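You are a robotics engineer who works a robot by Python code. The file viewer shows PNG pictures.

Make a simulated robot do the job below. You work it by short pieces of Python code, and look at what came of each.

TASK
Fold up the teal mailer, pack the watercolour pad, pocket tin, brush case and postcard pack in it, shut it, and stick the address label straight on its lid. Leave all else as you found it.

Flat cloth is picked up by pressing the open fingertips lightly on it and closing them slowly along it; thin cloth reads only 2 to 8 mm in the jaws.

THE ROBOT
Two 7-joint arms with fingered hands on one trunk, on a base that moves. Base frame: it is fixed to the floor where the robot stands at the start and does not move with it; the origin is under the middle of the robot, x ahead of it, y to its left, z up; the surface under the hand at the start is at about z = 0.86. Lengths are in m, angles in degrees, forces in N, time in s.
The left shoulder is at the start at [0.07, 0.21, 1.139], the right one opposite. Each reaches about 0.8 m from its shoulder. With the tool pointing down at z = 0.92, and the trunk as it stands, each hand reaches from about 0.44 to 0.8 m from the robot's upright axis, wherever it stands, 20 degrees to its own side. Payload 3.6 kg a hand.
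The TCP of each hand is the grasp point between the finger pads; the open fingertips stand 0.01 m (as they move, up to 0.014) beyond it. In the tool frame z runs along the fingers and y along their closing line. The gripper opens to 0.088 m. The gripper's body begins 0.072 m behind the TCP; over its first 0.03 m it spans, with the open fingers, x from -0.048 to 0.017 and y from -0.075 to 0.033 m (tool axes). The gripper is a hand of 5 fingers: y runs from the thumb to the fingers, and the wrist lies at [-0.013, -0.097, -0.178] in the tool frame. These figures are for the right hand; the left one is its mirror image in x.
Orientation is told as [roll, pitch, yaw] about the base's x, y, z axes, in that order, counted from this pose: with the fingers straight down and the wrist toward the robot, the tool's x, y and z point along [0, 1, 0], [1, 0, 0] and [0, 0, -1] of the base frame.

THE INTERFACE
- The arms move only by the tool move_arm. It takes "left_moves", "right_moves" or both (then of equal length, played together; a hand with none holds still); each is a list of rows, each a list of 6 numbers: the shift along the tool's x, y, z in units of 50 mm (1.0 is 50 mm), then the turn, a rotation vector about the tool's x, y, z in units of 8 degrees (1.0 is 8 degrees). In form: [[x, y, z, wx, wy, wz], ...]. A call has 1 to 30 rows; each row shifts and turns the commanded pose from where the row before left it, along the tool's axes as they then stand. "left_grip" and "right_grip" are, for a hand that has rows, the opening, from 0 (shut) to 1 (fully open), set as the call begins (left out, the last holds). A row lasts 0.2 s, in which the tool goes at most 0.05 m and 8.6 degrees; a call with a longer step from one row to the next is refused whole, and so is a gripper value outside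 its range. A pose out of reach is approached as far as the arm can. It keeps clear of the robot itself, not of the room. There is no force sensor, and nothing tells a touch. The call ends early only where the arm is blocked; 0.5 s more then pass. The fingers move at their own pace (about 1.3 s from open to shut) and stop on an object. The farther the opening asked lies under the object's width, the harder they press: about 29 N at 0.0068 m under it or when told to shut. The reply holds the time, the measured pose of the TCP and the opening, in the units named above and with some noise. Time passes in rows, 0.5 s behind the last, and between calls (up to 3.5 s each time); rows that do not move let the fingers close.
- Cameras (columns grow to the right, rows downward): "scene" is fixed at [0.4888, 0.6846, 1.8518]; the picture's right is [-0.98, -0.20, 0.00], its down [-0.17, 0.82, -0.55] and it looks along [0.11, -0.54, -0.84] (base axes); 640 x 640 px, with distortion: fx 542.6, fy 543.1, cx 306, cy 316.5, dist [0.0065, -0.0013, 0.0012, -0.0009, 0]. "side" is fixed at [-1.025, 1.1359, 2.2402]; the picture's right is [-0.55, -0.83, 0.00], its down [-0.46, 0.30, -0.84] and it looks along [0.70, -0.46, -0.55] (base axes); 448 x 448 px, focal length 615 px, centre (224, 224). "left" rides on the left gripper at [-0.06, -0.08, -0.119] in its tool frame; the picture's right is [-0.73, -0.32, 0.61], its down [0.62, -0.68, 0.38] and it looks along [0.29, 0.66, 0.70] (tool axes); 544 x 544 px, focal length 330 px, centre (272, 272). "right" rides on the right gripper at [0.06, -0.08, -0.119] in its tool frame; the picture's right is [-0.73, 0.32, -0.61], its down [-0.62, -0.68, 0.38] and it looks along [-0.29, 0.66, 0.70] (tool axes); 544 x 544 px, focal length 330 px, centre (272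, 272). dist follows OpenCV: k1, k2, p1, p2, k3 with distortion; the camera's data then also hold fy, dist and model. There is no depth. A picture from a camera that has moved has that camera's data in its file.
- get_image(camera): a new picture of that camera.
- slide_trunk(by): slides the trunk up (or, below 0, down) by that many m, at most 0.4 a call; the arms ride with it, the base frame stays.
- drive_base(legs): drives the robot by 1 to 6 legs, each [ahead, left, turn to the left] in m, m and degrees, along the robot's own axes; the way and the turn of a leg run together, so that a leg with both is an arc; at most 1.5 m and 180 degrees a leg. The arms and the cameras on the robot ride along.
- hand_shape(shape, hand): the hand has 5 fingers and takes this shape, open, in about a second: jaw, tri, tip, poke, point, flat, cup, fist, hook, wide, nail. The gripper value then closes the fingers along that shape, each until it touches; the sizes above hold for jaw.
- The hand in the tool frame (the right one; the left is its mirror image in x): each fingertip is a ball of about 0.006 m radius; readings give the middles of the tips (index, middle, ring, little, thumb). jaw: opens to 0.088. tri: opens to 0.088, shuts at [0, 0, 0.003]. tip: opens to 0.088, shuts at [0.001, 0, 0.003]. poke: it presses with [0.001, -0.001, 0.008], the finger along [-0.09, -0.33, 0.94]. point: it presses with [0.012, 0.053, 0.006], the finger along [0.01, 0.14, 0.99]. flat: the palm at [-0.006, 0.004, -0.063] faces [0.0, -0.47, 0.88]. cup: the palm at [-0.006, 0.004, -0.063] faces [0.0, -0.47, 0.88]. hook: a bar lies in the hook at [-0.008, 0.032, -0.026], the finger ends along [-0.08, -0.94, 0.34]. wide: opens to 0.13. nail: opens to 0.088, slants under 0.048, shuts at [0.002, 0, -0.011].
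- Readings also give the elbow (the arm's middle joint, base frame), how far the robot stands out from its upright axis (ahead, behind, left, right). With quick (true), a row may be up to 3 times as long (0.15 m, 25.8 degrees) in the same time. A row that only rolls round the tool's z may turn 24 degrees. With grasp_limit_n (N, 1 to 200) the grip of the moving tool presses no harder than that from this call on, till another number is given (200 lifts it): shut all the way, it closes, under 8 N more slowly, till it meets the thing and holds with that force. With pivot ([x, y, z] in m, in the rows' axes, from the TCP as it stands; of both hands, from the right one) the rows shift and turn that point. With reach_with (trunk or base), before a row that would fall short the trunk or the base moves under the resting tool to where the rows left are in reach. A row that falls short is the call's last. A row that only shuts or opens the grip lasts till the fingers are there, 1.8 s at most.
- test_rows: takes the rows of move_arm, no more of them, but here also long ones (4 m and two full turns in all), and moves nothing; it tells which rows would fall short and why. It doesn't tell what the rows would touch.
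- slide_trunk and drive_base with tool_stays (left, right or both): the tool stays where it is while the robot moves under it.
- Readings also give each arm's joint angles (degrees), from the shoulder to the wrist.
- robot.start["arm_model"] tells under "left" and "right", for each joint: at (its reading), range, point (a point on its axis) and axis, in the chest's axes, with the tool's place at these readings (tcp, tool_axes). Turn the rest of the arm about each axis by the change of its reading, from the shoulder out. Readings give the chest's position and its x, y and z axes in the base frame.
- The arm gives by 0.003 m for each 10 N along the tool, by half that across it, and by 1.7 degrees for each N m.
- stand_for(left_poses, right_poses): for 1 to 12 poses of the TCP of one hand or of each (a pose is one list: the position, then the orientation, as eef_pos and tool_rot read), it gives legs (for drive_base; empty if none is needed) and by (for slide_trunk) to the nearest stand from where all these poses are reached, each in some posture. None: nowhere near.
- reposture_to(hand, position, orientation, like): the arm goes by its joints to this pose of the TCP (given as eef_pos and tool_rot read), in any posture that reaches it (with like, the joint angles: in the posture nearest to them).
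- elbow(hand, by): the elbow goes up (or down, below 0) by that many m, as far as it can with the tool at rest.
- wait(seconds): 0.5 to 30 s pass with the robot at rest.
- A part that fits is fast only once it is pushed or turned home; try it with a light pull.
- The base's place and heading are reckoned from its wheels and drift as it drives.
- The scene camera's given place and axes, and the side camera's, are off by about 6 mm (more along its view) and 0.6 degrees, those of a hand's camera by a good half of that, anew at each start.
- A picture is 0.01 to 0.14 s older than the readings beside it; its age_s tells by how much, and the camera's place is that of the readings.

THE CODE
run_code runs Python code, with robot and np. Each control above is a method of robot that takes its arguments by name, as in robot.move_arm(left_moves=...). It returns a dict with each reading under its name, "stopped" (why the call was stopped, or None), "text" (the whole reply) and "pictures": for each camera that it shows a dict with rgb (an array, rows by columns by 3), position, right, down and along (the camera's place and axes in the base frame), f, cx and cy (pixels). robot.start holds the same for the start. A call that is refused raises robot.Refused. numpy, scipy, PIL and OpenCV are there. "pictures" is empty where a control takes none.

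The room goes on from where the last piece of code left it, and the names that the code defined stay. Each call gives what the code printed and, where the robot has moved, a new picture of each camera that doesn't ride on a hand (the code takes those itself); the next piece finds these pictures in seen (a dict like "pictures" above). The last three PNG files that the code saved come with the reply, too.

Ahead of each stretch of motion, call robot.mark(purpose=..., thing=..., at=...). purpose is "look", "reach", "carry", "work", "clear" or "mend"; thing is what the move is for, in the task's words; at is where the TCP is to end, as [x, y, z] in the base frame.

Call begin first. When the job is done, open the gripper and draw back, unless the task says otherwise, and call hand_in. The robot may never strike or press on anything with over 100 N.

Request:
begin()

```text
The code runs in /workdir/runs/start0.
time_s: 0.0
left_eef_pos: [0.4911, 0.2223, 1.1493]
left_tool_rot: [0.1, 0.1, 0.0]
left_width: 0.0875
left_shape: jaw
left_fingertips: [[-0.0046, 0.0494, 0.0016], [0.0097, 0.0502, 0.0032], [0.023, 0.0498, 0.0], [0.036, 0.0483, -0.0159], [0.0003, -0.0493, 0.0011]]
left_joint angles: [130.4, 58.4, -102.0, 114.5, 87.8, -80.9, 56.1]
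left_elbow: [0.215, 0.4576, 1.2543]
right_eef_pos: [0.5243, -0.2215, 1.142]
right_tool_rot: [0.0, 0.1, 0.0]
right_width: 0.0874
right_shape: jaw
right_fingertips: [[0.0054, 0.0486, 0.0022], [-0.0085, 0.0503, 0.0032], [-0.0223, 0.0501, -0.0003], [-0.0367, 0.0471, -0.0158], [-0.0004, -0.0504, 0.0013]]
right_joint angles: [122.6, 55.3, -96.7, 107.9, 84.3, -80.9, 53.3]
right_elbow: [0.239, -0.4444, 1.2433]
trunk travel left (down, up): [-0.675, 0.265]
robot x, y, heading: [0.0011, -0.0011, 0.1]
stands out: [0.588, 0.267, 0.526, 0.514]
chest position: [0.0015, -0.0007, 1.1388]
chest axes: [[1.0, 0.0, -0.0025], [0.0, 1.0, 0.0], [0.0025, 0.0, 1.0]]
at 0 s; pictures: scene, side
```

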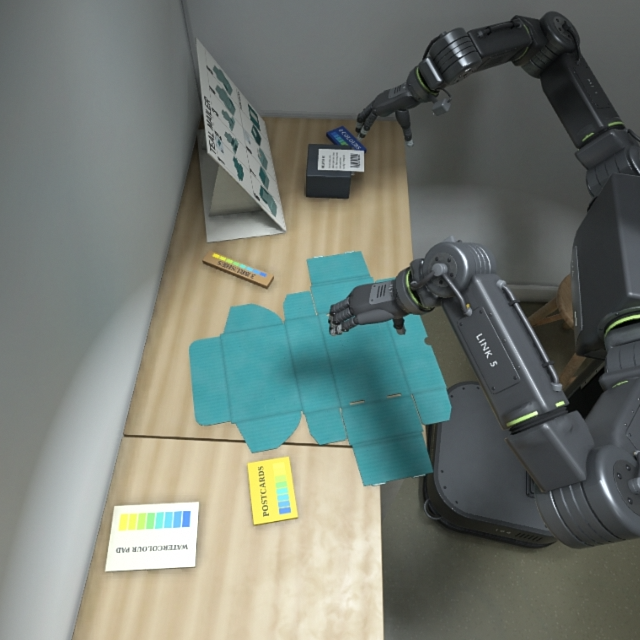

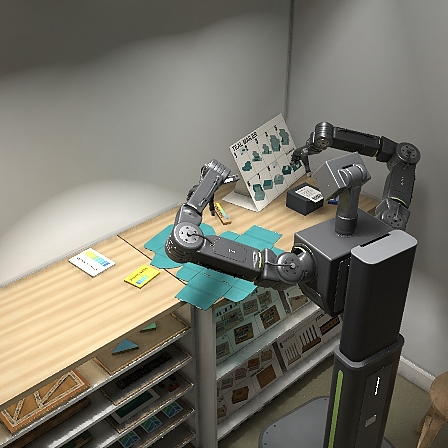

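```python
from PIL import Image
import cv2, json
print(robot.start.keys())
print(robot.start['arm_model'])
P={}
for c in ['scene','side','left','right']:
    r=robot.get_image(camera=c)
    p=r['pictures'][c]
    P[c]=p
    print(c,{k:v for k,v in p.items() if k!='rgb'})
Image.fromarray(P['left']['rgb']).resize((1088,1088),Image.LANCZOS).save('l.png')
Image.fromarray(P['right']['rgb']).resize((1088,1088),Image.LANCZOS).save('r.png')
Image.fromarray(P['scene']['rgb']).resize((1280,1280),Image.LANCZOS).save('s.png')
```

```text
dict_keys(['stopped', 'text', 'time_s', 'left_eef_pos', 'left_tool_rot', 'left_width', 'left_shape', 'left_fingertips', 'left_joint angles', 'left_elbow', 'right_eef_pos', 'right_tool_rot', 'right_width', 'right_shape', 'right_fingertips', 'right_joint angles', 'right_elbow', 'trunk travel left (down, up)', 'robot x, y, heading', 'stands out', 'chest position', 'chest axes', 'pictures', 'arm_model'])
{'left': {'at': [130.39, 58.44, -102.0, 114.51, 87.76, -80.94, 56.09], 'range': [[-66.0, 170.0], [-23.0, 147.0], [-147.0, 147.0], [2.0, 144.0], [-164.0, 164.0], [-81.0, 81.0], [-172.0, 172.0]], 'point': [[0.0671, 0.1423, 0.0003], [0.0671, 0.2103, 0.0003], [0.1037, 0.2887, 0.0316], [0.2115, 0.4568, 0.1158], [0.2811, 0.3968, 0.1489], [0.3869, 0.2345, 0.19], [0.4202, 0.2345, 0.1462]], 'axis': [[0.0, -1.0, 0.0], [-0.6499, 0.0, 0.76], [-0.3977, -0.8521, -0.3402], [0.501, 0.1089, -0.8585], [-0.5343, 0.8193, -0.2079], [-0.6607, -0.5582, -0.5019], [-0.6049, -0.0002, 0.7963]], 'slides': [False, False, False, False, False, False, False], 'tcp': [0.4845, 0.222, 0.0126], 'tool_axes': [[-0.0004, 1.0, -0.0001], [1.0, 0.0004, 0.0038], [0.0038, -0.0001, -1.0]]}, 'right': {'at': [122.61, 55.26, -96.74, 107.94, 84.29, -80.93, 53.32], 'range': [[-66.0, 170.0], [-23.0, 147.0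], [-147.0, 147.0], [2.0, 144.0], [-164.0, 164.0], [-81.0, 81.0], [-172.0, 172.0]], 'point': [[0.0671, -0.1424, 0.0003], [0.0671, -0.2103, 0.0003], [0.1112, -0.286, 0.0287], [0.236, -0.4459, 0.1049], [0.3087, -0.3899, 0.138], [0.4207, -0.2331, 0.1838], [0.454, -0.2332, 0.14]], 'axis': [[0.0, -1.0, 0.0], [0.5411, 0.0, -0.841], [0.4792, -0.8217, 0.3083], [-0.4562, 0.0669, 0.8874], [0.5658, 0.7915, 0.2312], [0.6381, -0.5979, 0.4852], [0.6049, -0.0006, -0.7963]], 'slides': [False, False, False, False, False, False, False], 'tcp': [0.5183, -0.2206, 0.0064], 'tool_axes': [[0.0008, 1.0, -0.0001], [1.0, -0.0008, 0.0039], [0.0039, -0.0001, -1.0]]}}
scene {'position': array([0.4888, 0.6846, 1.8518]), 'right': array([-0.9795, -0.2016,  0.    ]), 'down': array([-0.1684,  0.8179, -0.5501]), 'along': array([ 0.1109, -0.5388, -0.8351]), 'f': 542.6, 'cx': 306.0, 'cy': 316.5, 'fy': 543.1, 'dist': array([ 0.0065, -0.0013,  0.0012, -0.0009,  0.    ]), 'model': 'radial', 'age_s': 0.039}
side {'position': array([-1.025 ,  1.1359,  2.2402]), 'right': array([-0.5541, -0.8324,  0.    ]), 'down': array([-0.4576,  0.3046, -0.8354]), 'along': array([ 0.6954, -0.4629, -0.5497]), 'f': 615.4, 'cx': 224.0, 'cy': 224.0, 'age_s': 0.04}
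left {'position': array([0.4126, 0.1619, 1.2678]), 'right': array([-0.3231, -0.7269, -0.606 ]), 'down': array([-0.6827,  0.6225, -0.3827]), 'along': array([ 0.6554,  0.2901, -0.6974]), 'f': 329.9, 'cx': 272.0, 'cy': 272.0, 'age_s': 0.048}
right {'position': array([ 0.4446, -0.1608,  1.2615]), 'right': array([ 0.323 , -0.7258,  0.6073]), 'down': array([-0.6829, -0.623 , -0.3813]), 'along': array([ 0.6552, -0.2916, -0.697 ]), 'f': 329.9, 'cx': 272.0, 'cy': 272.0, 'age_s': 0.028}
at 0 s; pictures: l.png, r.png, s.png
```

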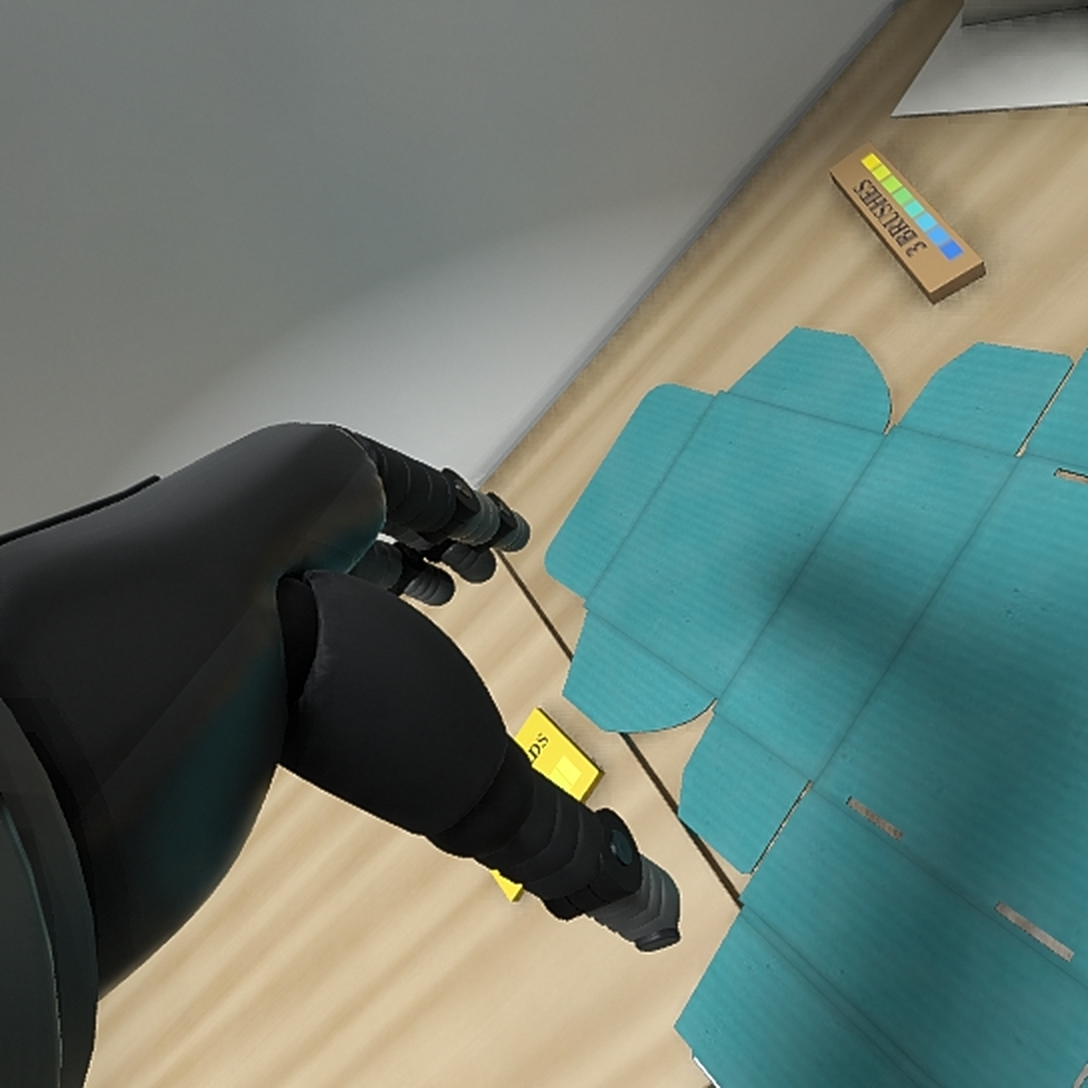

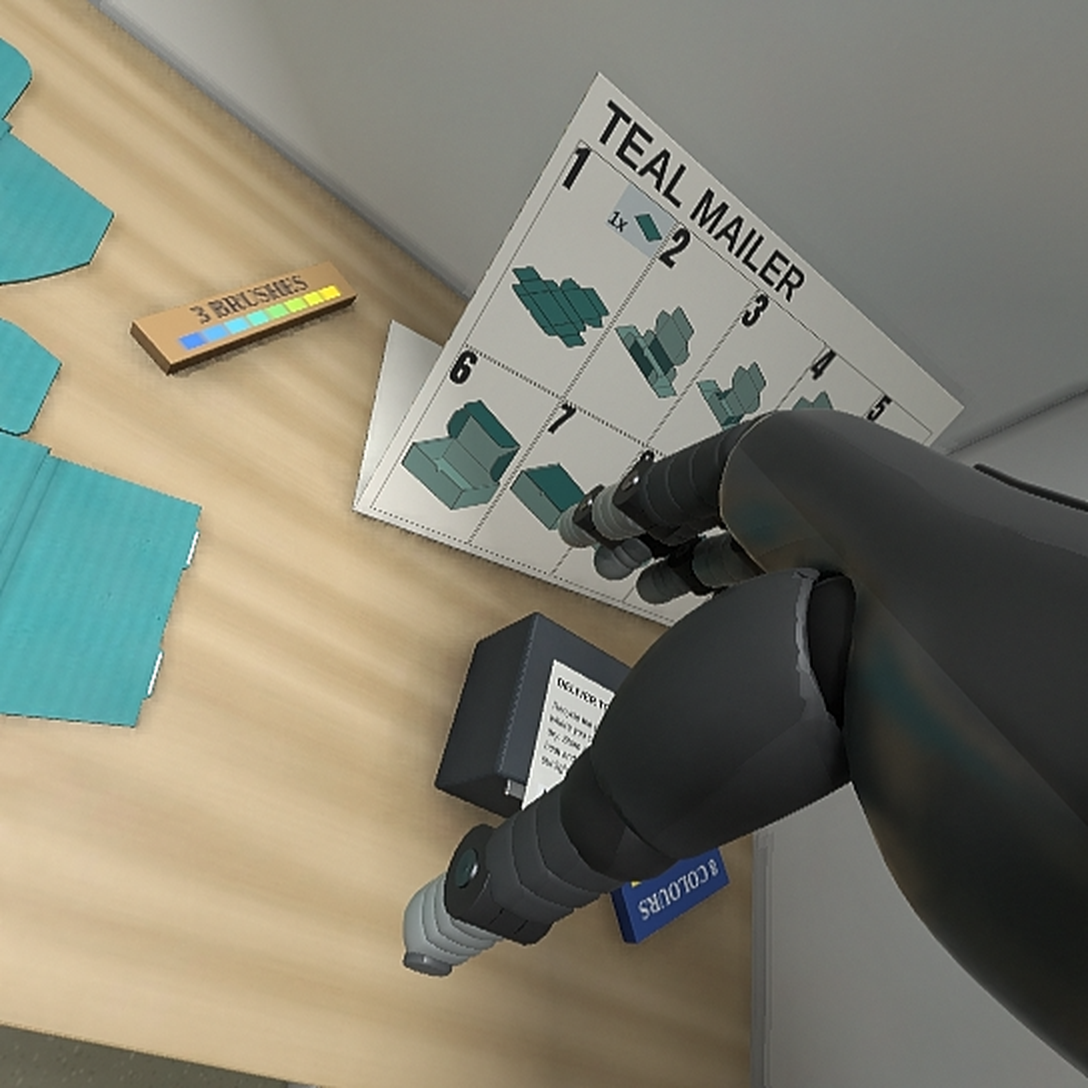

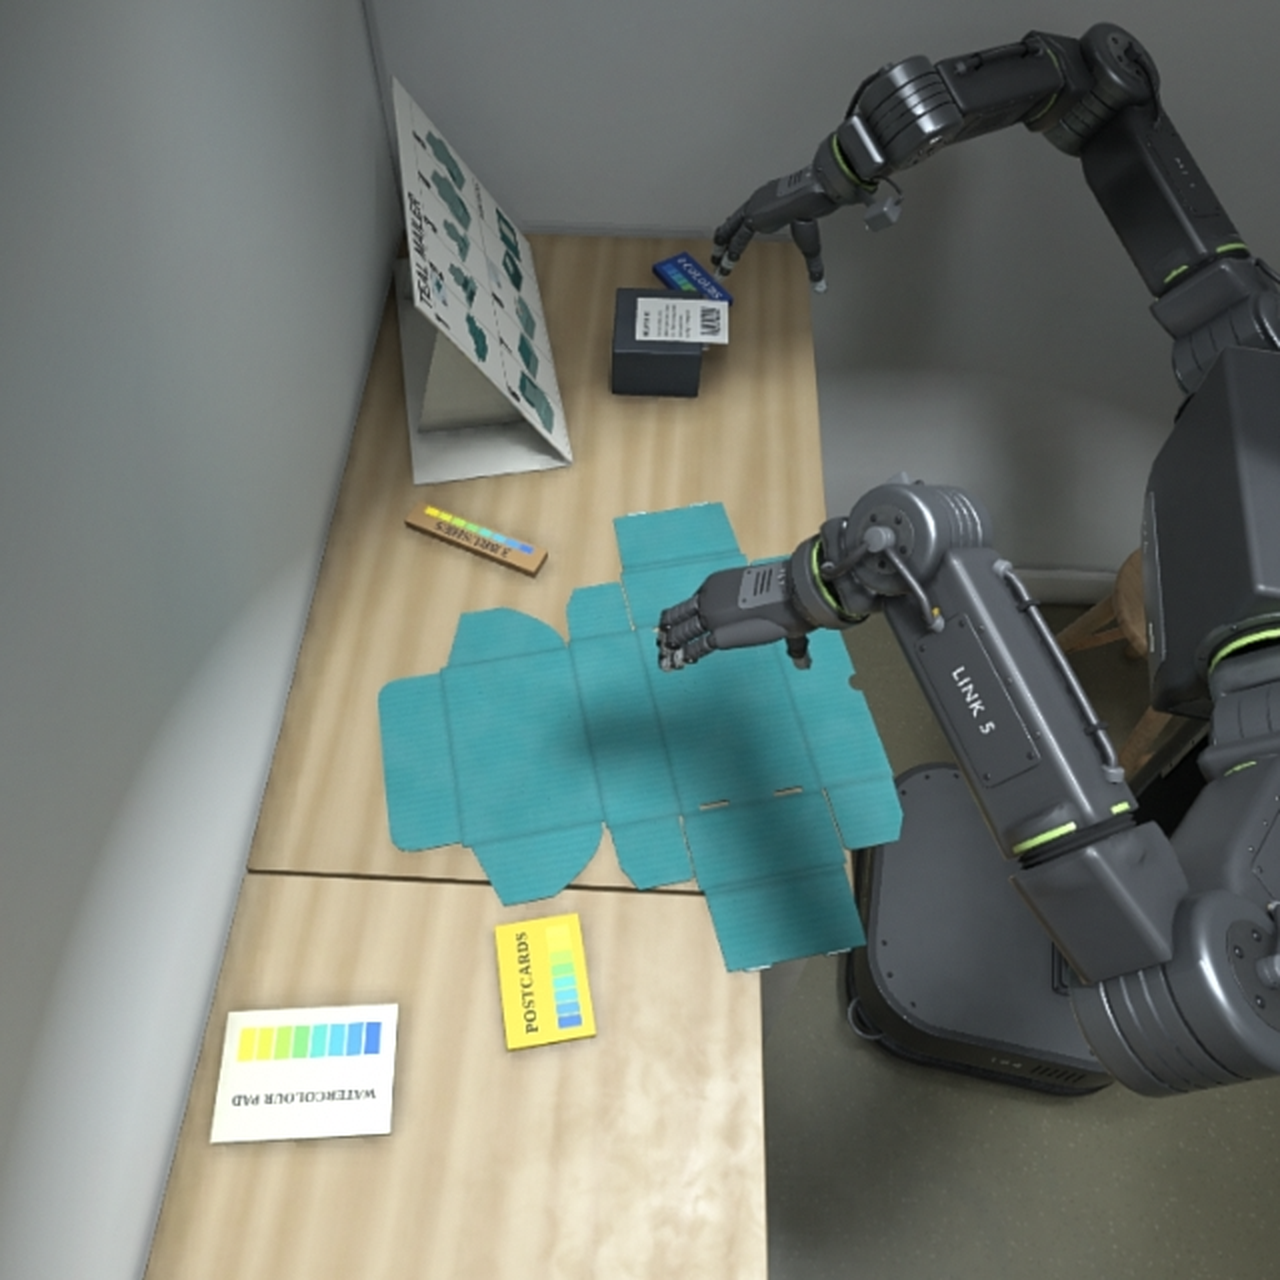

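```python
from scipy.spatial.transform import Rotation as Rot
def Kof(p):
    return np.array([[p['f'],0,p['cx']],[0,p.get('fy',p['f']),p['cy']],[0,0,1.]])
def Rof(p): return np.array([p['right'],p['down'],p['along']],float)
def proj(p,X):
    X=np.asarray(X,float); sh=X.shape; X=X.reshape(-1,3)
    c=(X-p['position'])@Rof(p).T
    x=c[:,0]/c[:,2]; y=c[:,1]/c[:,2]
    if 'dist' in p:
        k1,k2,p1,p2,k3=p['dist']; r2=x*x+y*y
        d=1+k1*r2+k2*r2**2+k3*r2**3
        x,y=x*d+2*p1*x*y+p2*(r2+2*x*x), y*d+p1*(r2+2*y*y)+2*p2*x*y
    return np.stack([p['f']*x+p['cx'],p.get('fy',p['f'])*y+p['cy']],-1).reshape(sh[:-1]+(2,))
def ray(p,uv):
    uv=np.asarray(uv,float).reshape(-1,1,2)
    n=cv2.undistortPoints(uv,Kof(p),np.array(p.get('dist',np.zeros(5)),float)).reshape(-1,2)
    d=np.c_[n,np.ones(len(n))]@Rof(p)
    return d/np.linalg.norm(d,axis=1,keepdims=True)
def onz(p,uv,z):
    d=ray(p,uv); t=(z-p['position'][2])/d[:,2]
    o=p['position']+d*t[:,None]
    return o[0] if np.ndim(uv)==1 else o
def tri(obs):
    A=np.zeros((3,3));b=np.zeros(3)
    for p,uv in obs:
        d=ray(p,uv)[0];M=np.eye(3)-np.outer(d,d);A+=M;b+=M@p['position']
    X=np.linalg.solve(A,b)
    return X,[np.round(proj(p,X)-uv,1) for p,uv in obs]
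def ortho(p,x0,x1,y0,y1,z,s=0.0005,grid=0.05):
    # picture: up = +x, left = +y
    xs=np.arange(x1,x0,-s); ys=np.arange(y1,y0,-s)
    Y,X=np.meshgrid(ys,xs)
    W=np.stack([X,Y,np.full_like(X,z)],-1)
    uv=proj(p,W).astype(np.float32)
    im=cv2.remap(p['rgb'],uv[...,0],uv[...,1],cv2.INTER_CUBIC)
    im=np.ascontiguousarray(im)
    if grid:
        for x in np.arange(np.ceil(x0/grid)*grid,x1,grid):
            r=int(round((x1-x)/s)); cv2.line(im,(0,r),(14,r),(255,0,0),1); cv2.putText(im,'%.2f'%x,(16,r+4),0,0.4,(255,0,0),1)
            for y in np.arange(np.ceil(y0/grid)*grid,y1,grid):
                c=int(round((y1-y)/s)); cv2.drawMarker(im,(c,r),(255,0,0),cv2.MARKER_CROSS,5,1)
        for y in np.arange(np.ceil(y0/grid)*grid,y1,grid):
            c=int(round((y1-y)/s)); cv2.putText(im,'%.2f'%y,(c-14,12),0,0.4,(255,0,0),1)
    return im
def save(im,n): Image.fromarray(im).save(n)
def crop(p,u0,v0,u1,v1,k=4):
    im=p['rgb'][v0:v1,u0:u1]
    return cv2.resize(im,None,fx=k,fy=k,interpolation=cv2.INTER_CUBIC)
save(ortho(P['scene'],0.25,0.95,-0.55,0.75,0.86,s=0.001),'o.png')
save(crop(P['side'],220,105,320,220,10),'c1.png')
def warp(p,pts,w=1400,h=900):
    H=cv2.getPerspectiveTransform(np.float32(pts),np.float32([[0,0],[w,0],[w,h],[0,h]]))
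    return cv2.warpPerspective(p['rgb'],H,(w,h),flags=cv2.INTER_CUBIC)
save(crop(P['right'],170,30,490,320,4),'c2.png')
```

```text
at 0 s; pictures: o.png, c1.png, c2.png
```

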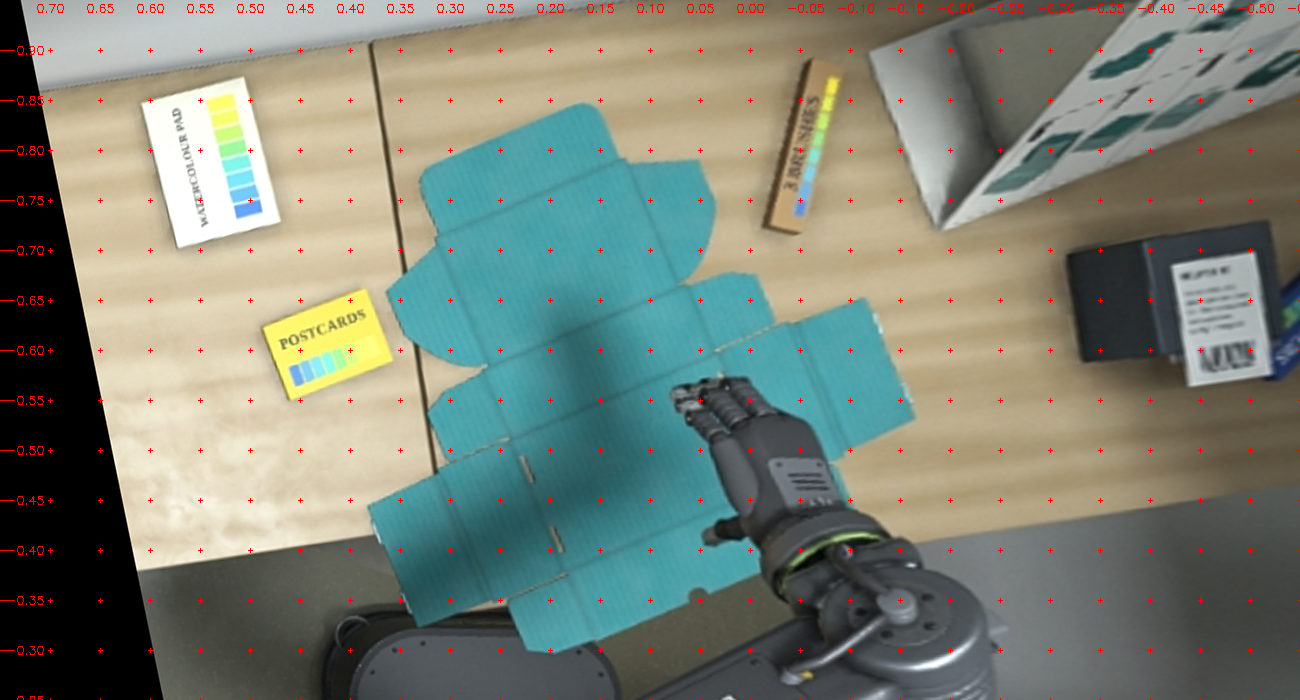

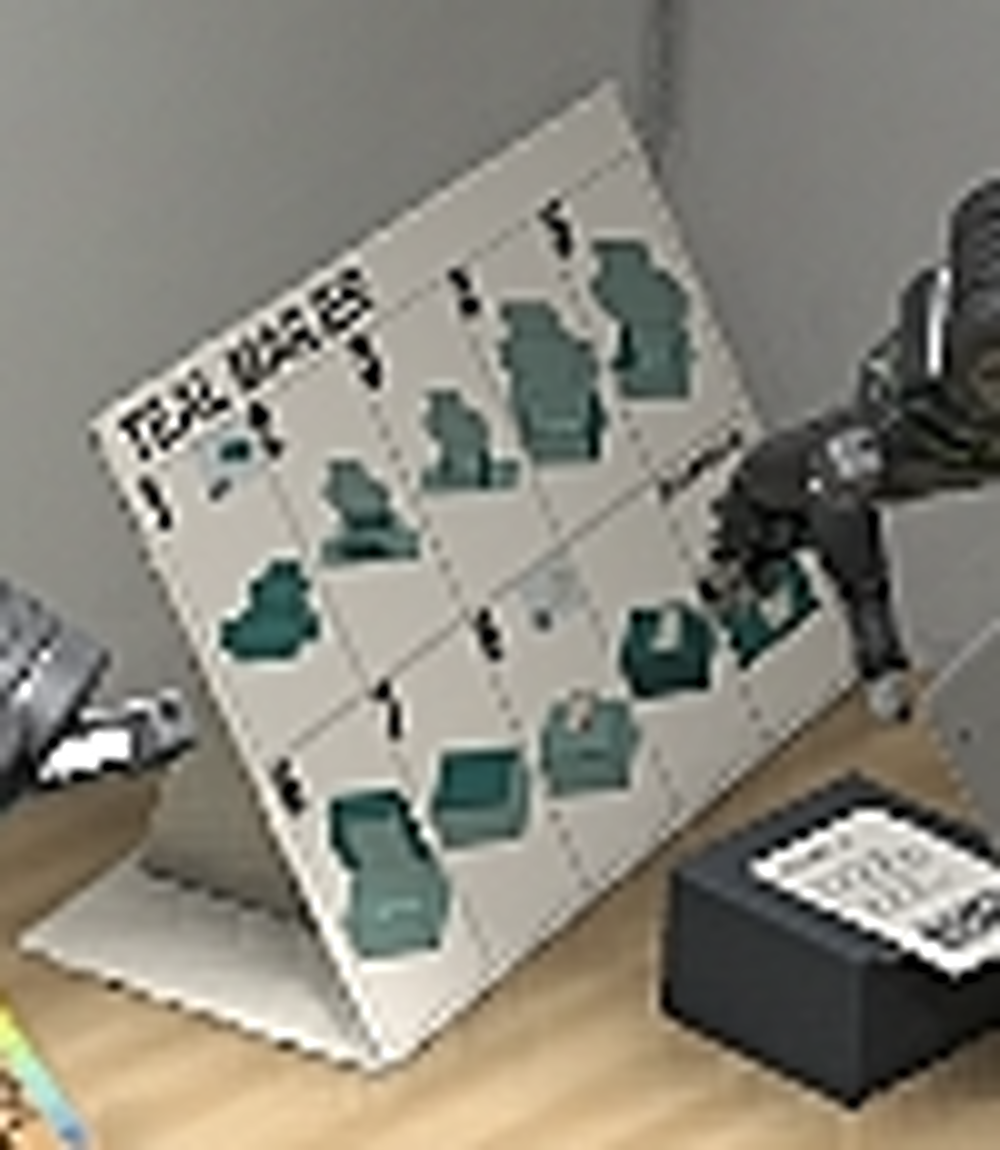

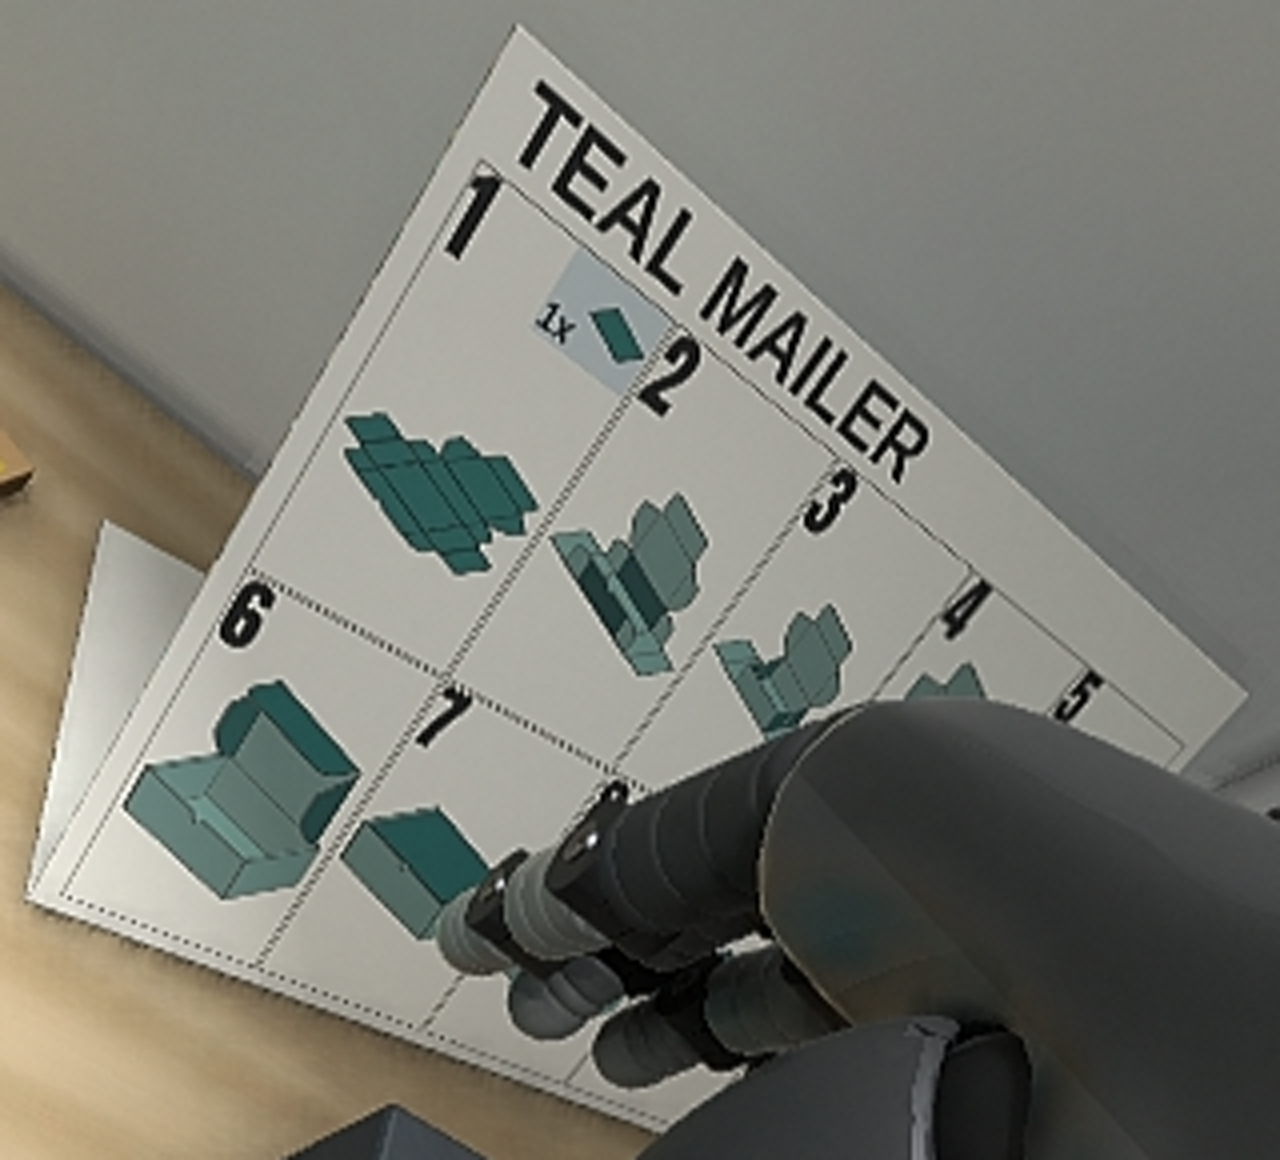

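```python
TL,e=tri([(P['right'],(299,36)),(P['side'],(229,146.5)),(P['scene'],(205.5,153))]);print(TL,e)
TR,e=tri([(P['right'],(482,203)),(P['side'],(281,113)),(P['scene'],(197,38.5))]);print(TR,e)
BL,e=tri([(P['right'],(176.5,255)),(P['side'],(258.5,212)),(P['scene'],(285.5,231))]);print(BL,e)
def plane_img(p,O,A,B,w,h):
    a,b=np.meshgrid(np.linspace(-.03,1.03,w),np.linspace(-.03,1.03,h))
    W=O+a[...,None]*A+b[...,None]*B
    uv=proj(p,W).astype(np.float32)
    return cv2.remap(p['rgb'],uv[...,0],uv[...,1],cv2.INTER_CUBIC)
A=TR-TL;B=BL-TL;print(np.linalg.norm(A),np.linalg.norm(B))
save(plane_img(P['right'],TL,A,B,1600,1050),'c1.png')
save(plane_img(P['scene'],TL,A,B,1400,900),'c2.png')
save(plane_img(P['side'],TL,A,B,1400,900),'c3.png')
```

```text
[ 0.85632518 -0.13062018  1.12693486] [array([0.3, 4.8]), array([-2.1, -0.2]), array([ 2.6, -1.6])]
[ 0.99929872 -0.51153252  1.1317458 ] [array([0.5, 3.3]), array([-1.7, -0.2]), array([ 0.9, -0.7])]
[ 0.71686985 -0.18780113  0.86545017] [array([0.6, 4.1]), array([-1.9, -0.4]), array([ 0.9, -0.7])]
0.4068891623731317 0.301813998183178
at 0 s; pictures: c1.png, c2.png, c3.png
```

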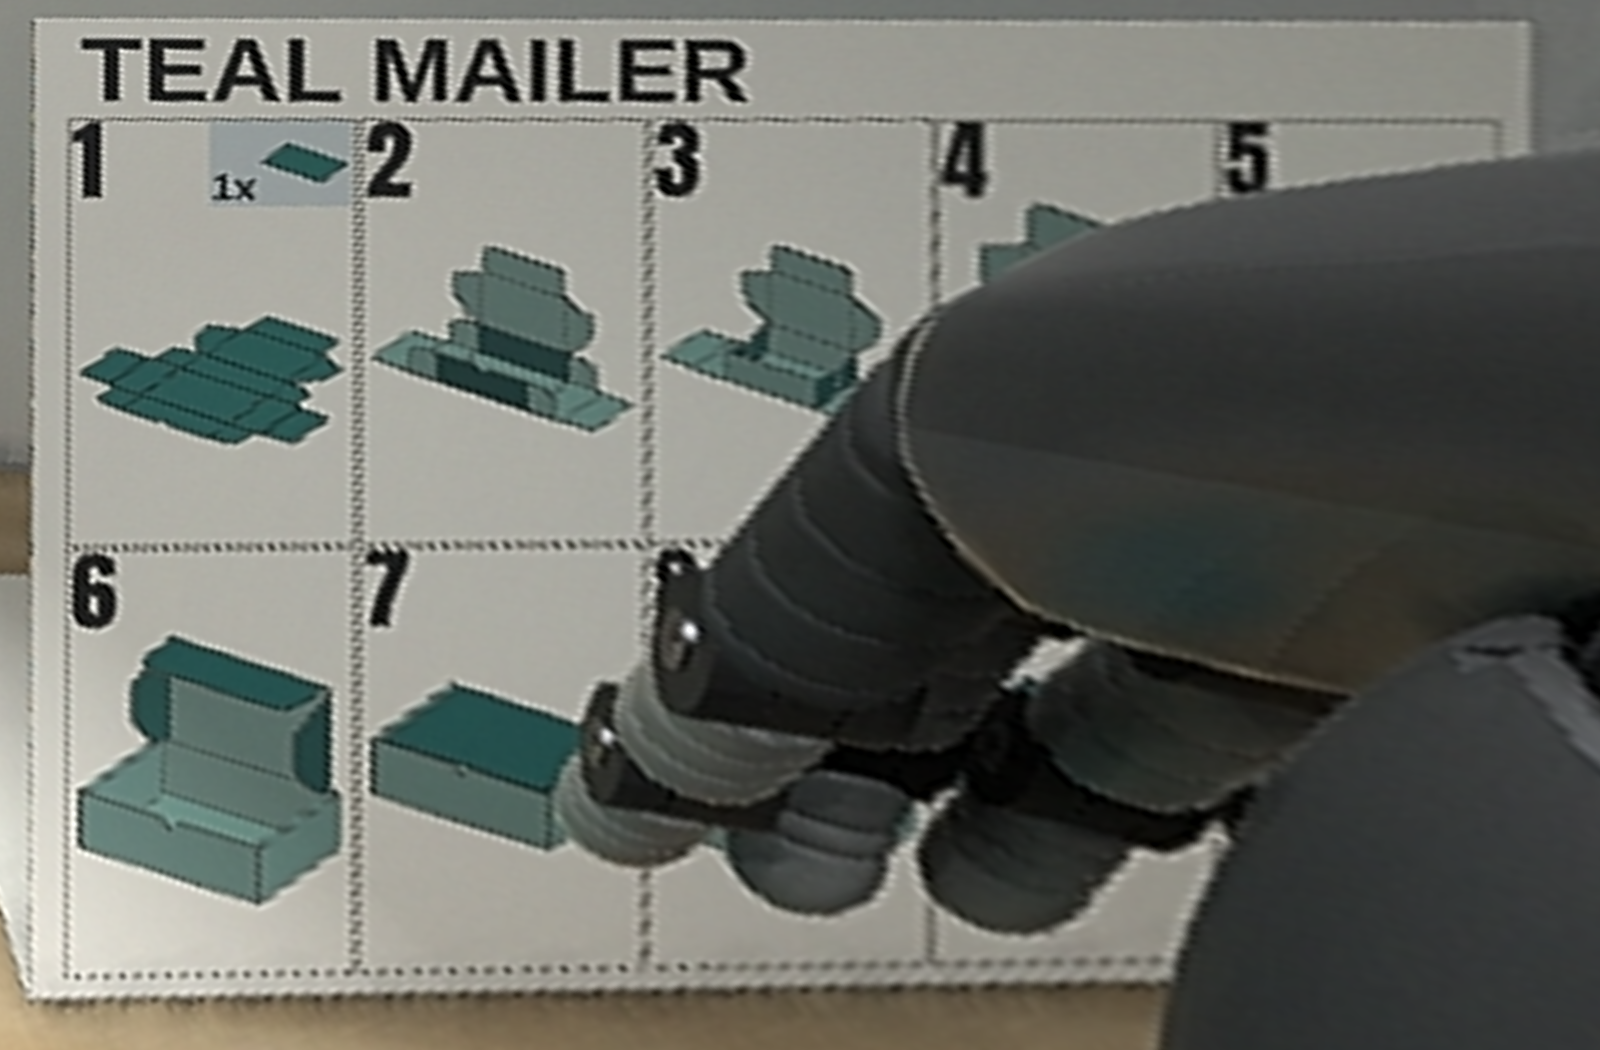

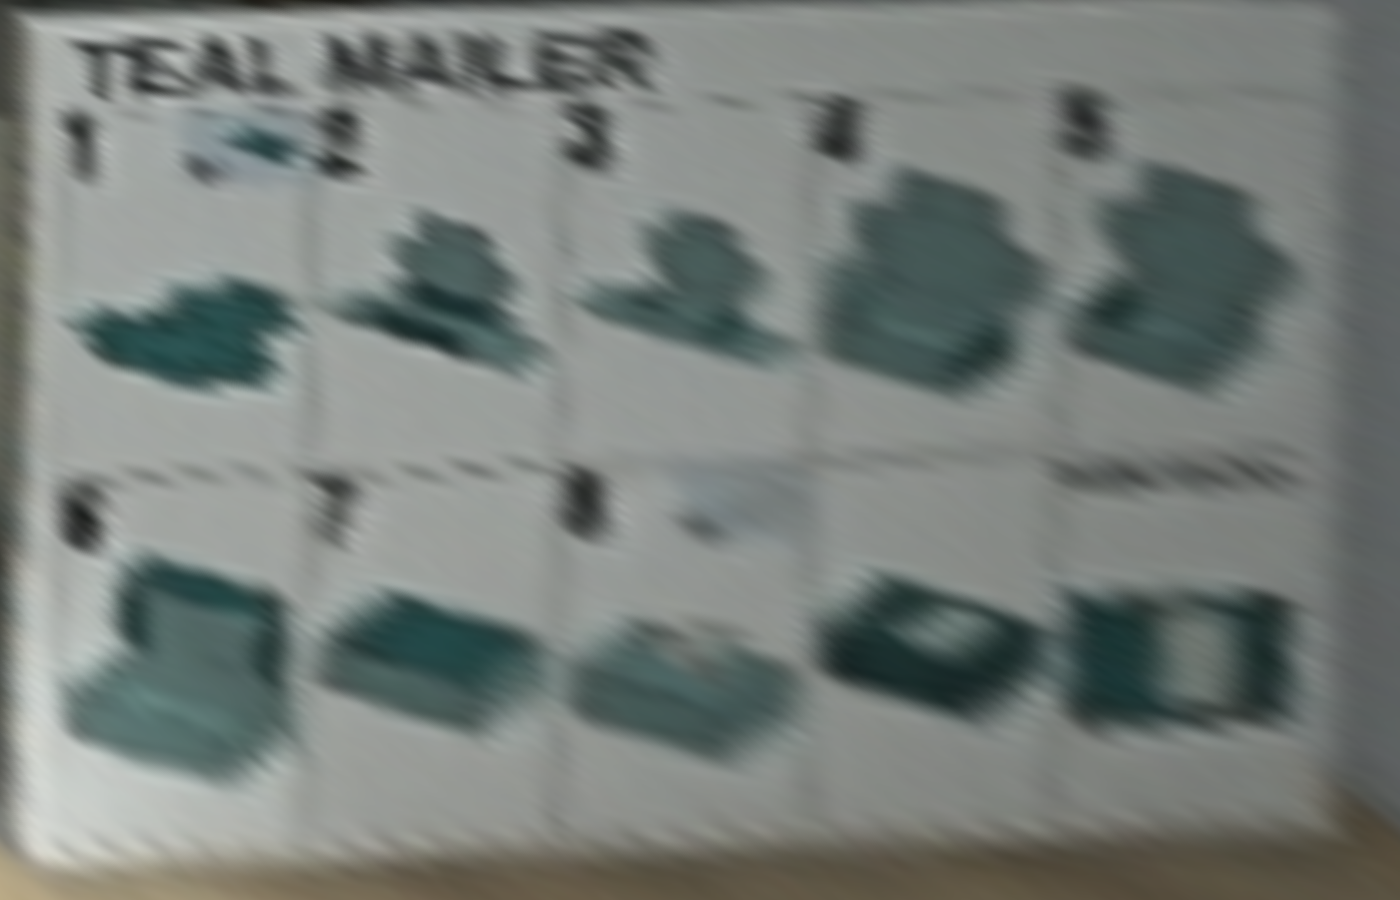

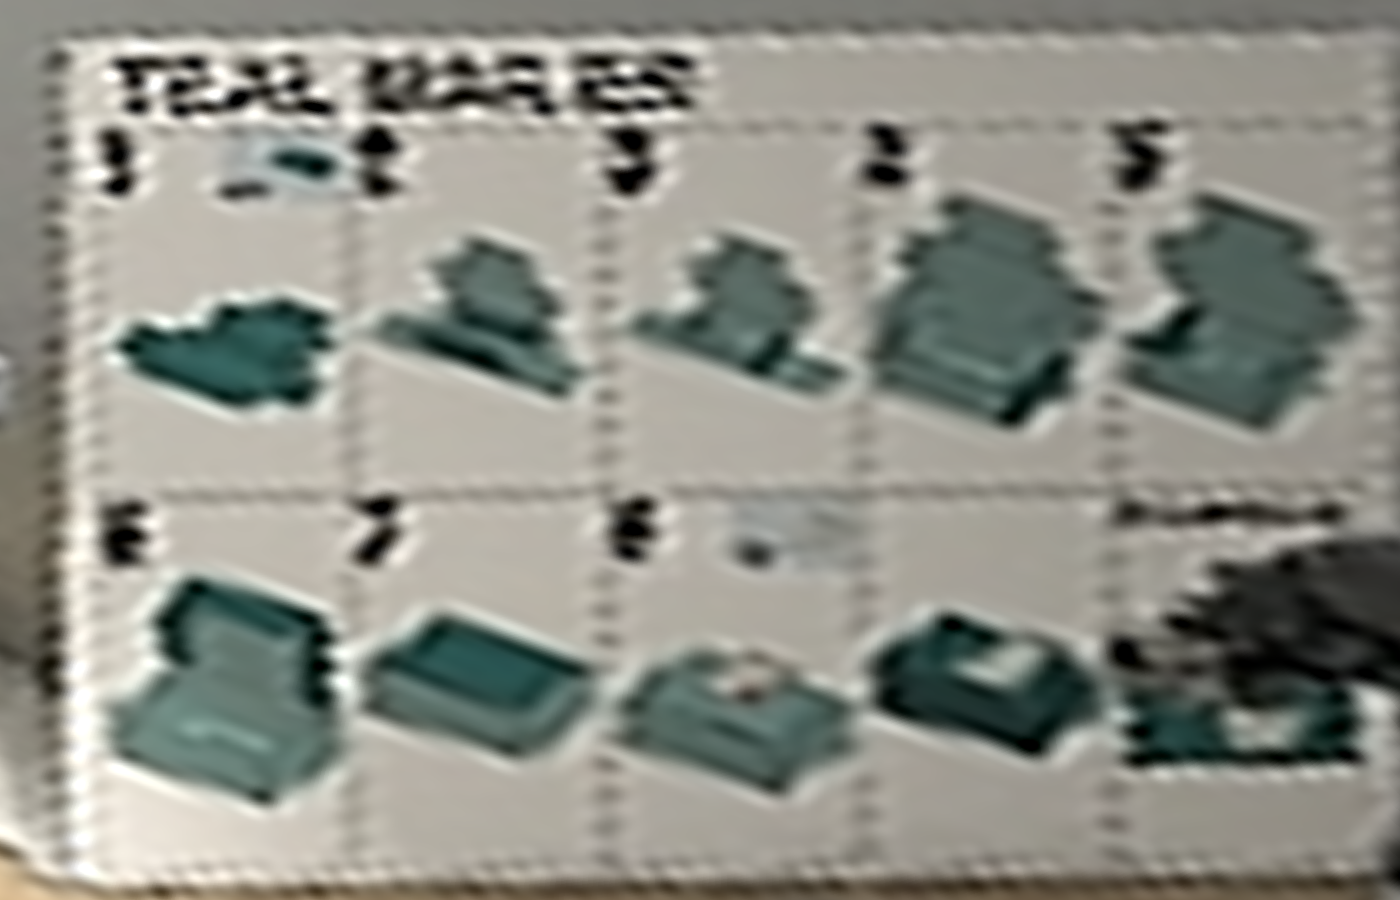

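```python
def avg(cam,n=4):
    ps=[robot.get_image(camera=cam)['pictures'][cam] for _ in range(n)]
    p=dict(ps[-1]); p['rgb']=np.clip(np.mean([q['rgb'] for q in ps],0)+.5,0,255).astype(np.uint8)
    for k in ['position','right','down','along']: p[k]=np.mean([q[k] for q in ps],0)
    return p
P0={c:avg(c,4) for c in ['scene','side','left','right']}
save(ortho(P0['left'],0.3,0.9,-0.2,0.42,0.862,s=0.0005),'c1.png')
save(ortho(P0['scene'],0.28,0.9,-0.2,0.42,0.862,s=0.0005),'c2.png')
save(ortho(P0['right'],0.35,0.95,-0.6,0.1,0.862,s=0.0005),'c3.png')
```

```text
at 0 s; pictures: c1.png, c2.png, c3.png
```

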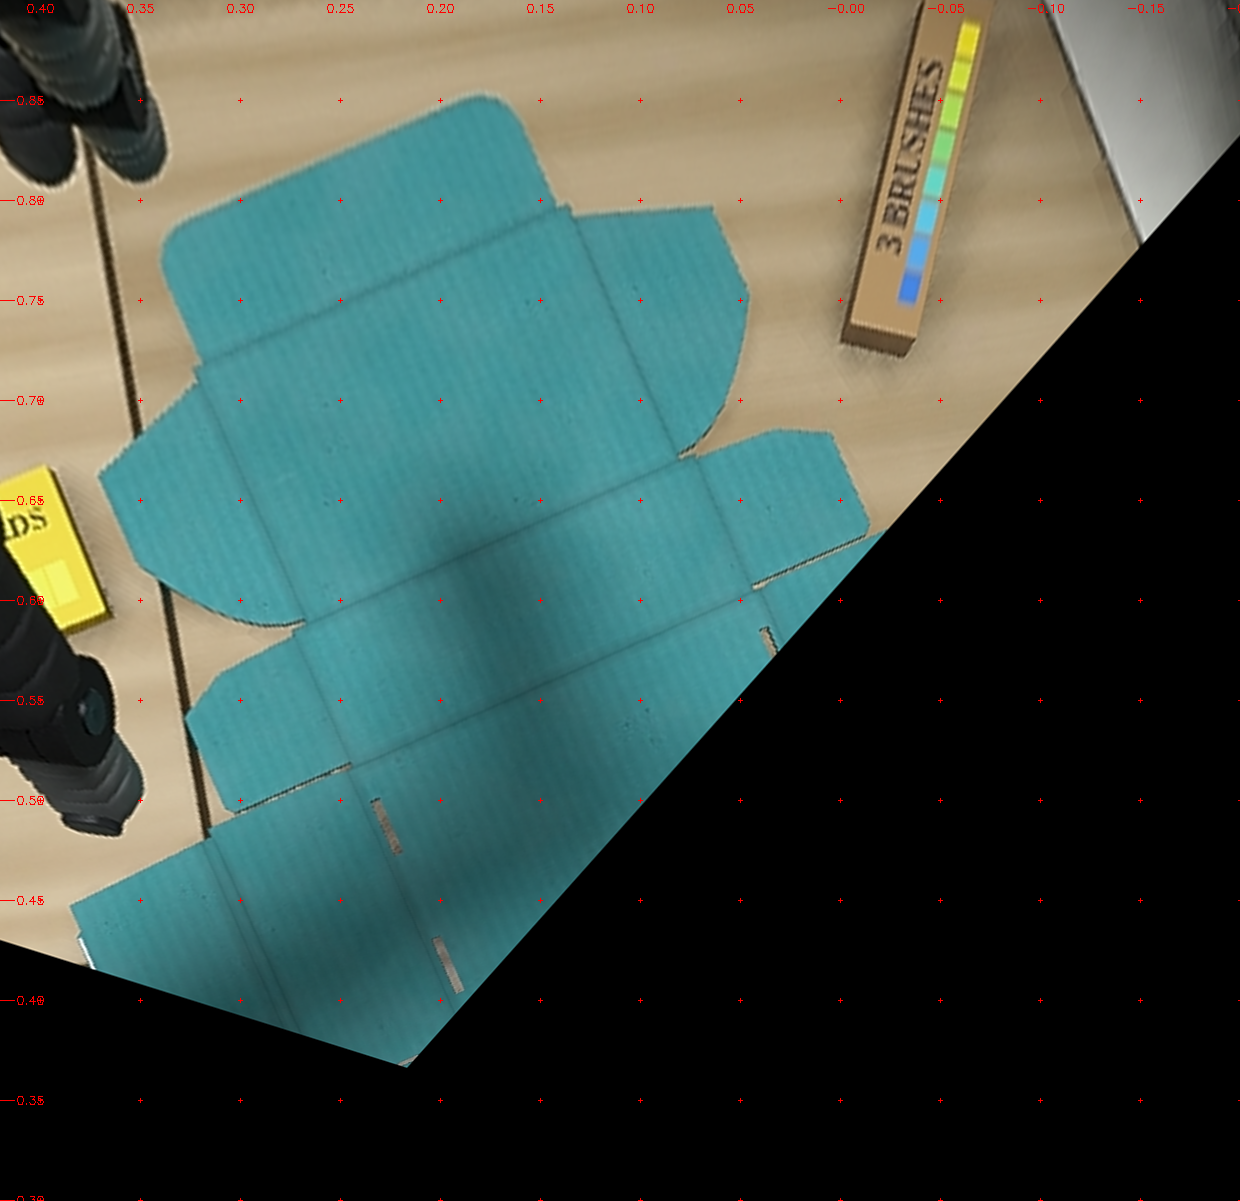

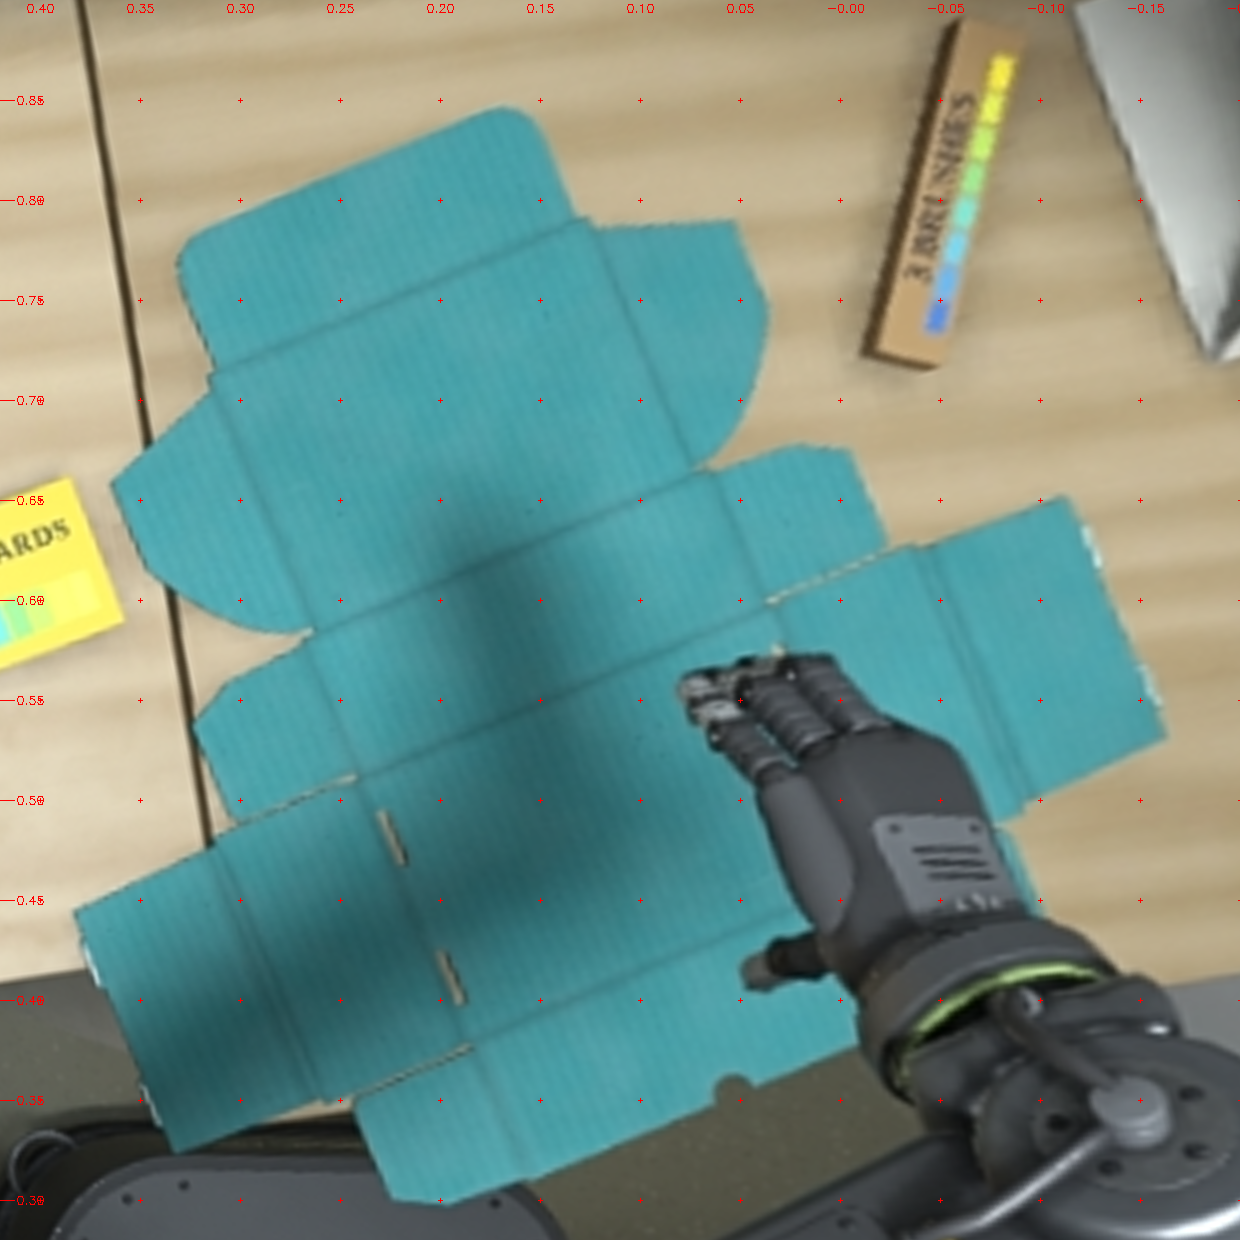

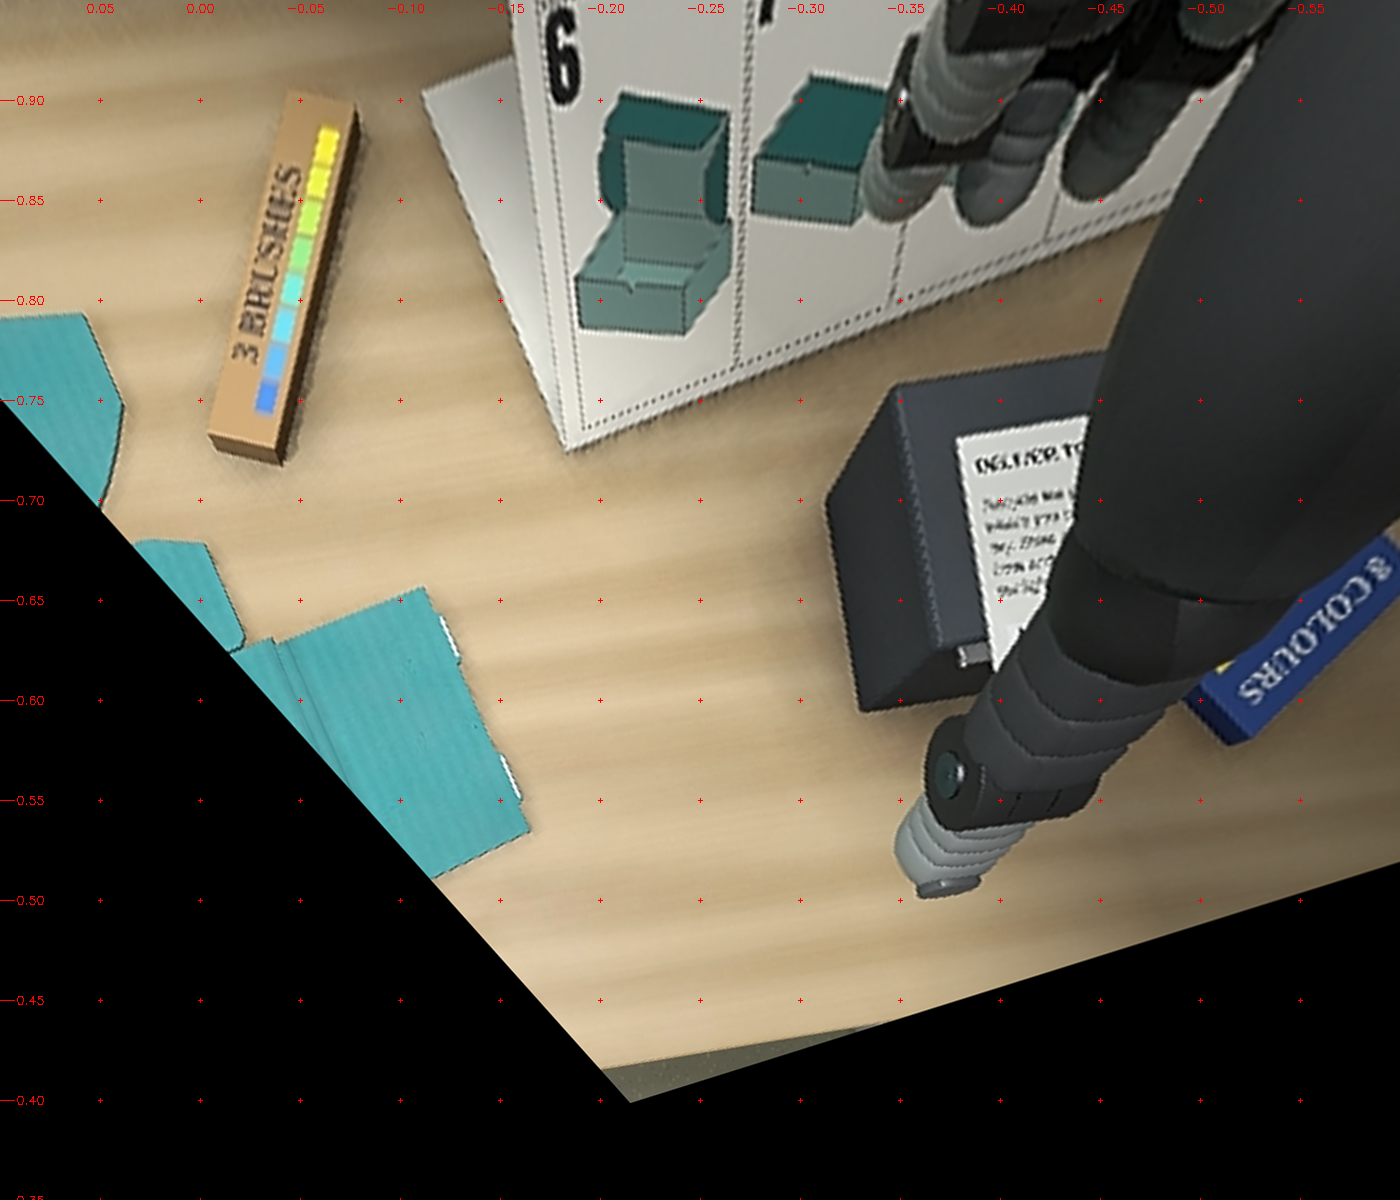

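```python
save(crop(P0['scene'],345,50,475,160,10),'c1.png')
save(crop(P0['scene'],295,115,385,205,12),'c2.png')
save(crop(P0['side'],140,150,300,320,7),'c3.png')
print([m for m in dir(robot) if not m.startswith('_')])
```

```text
['Refused', 'start']
at 0 s; pictures: c1.png, c2.png, c3.png
```

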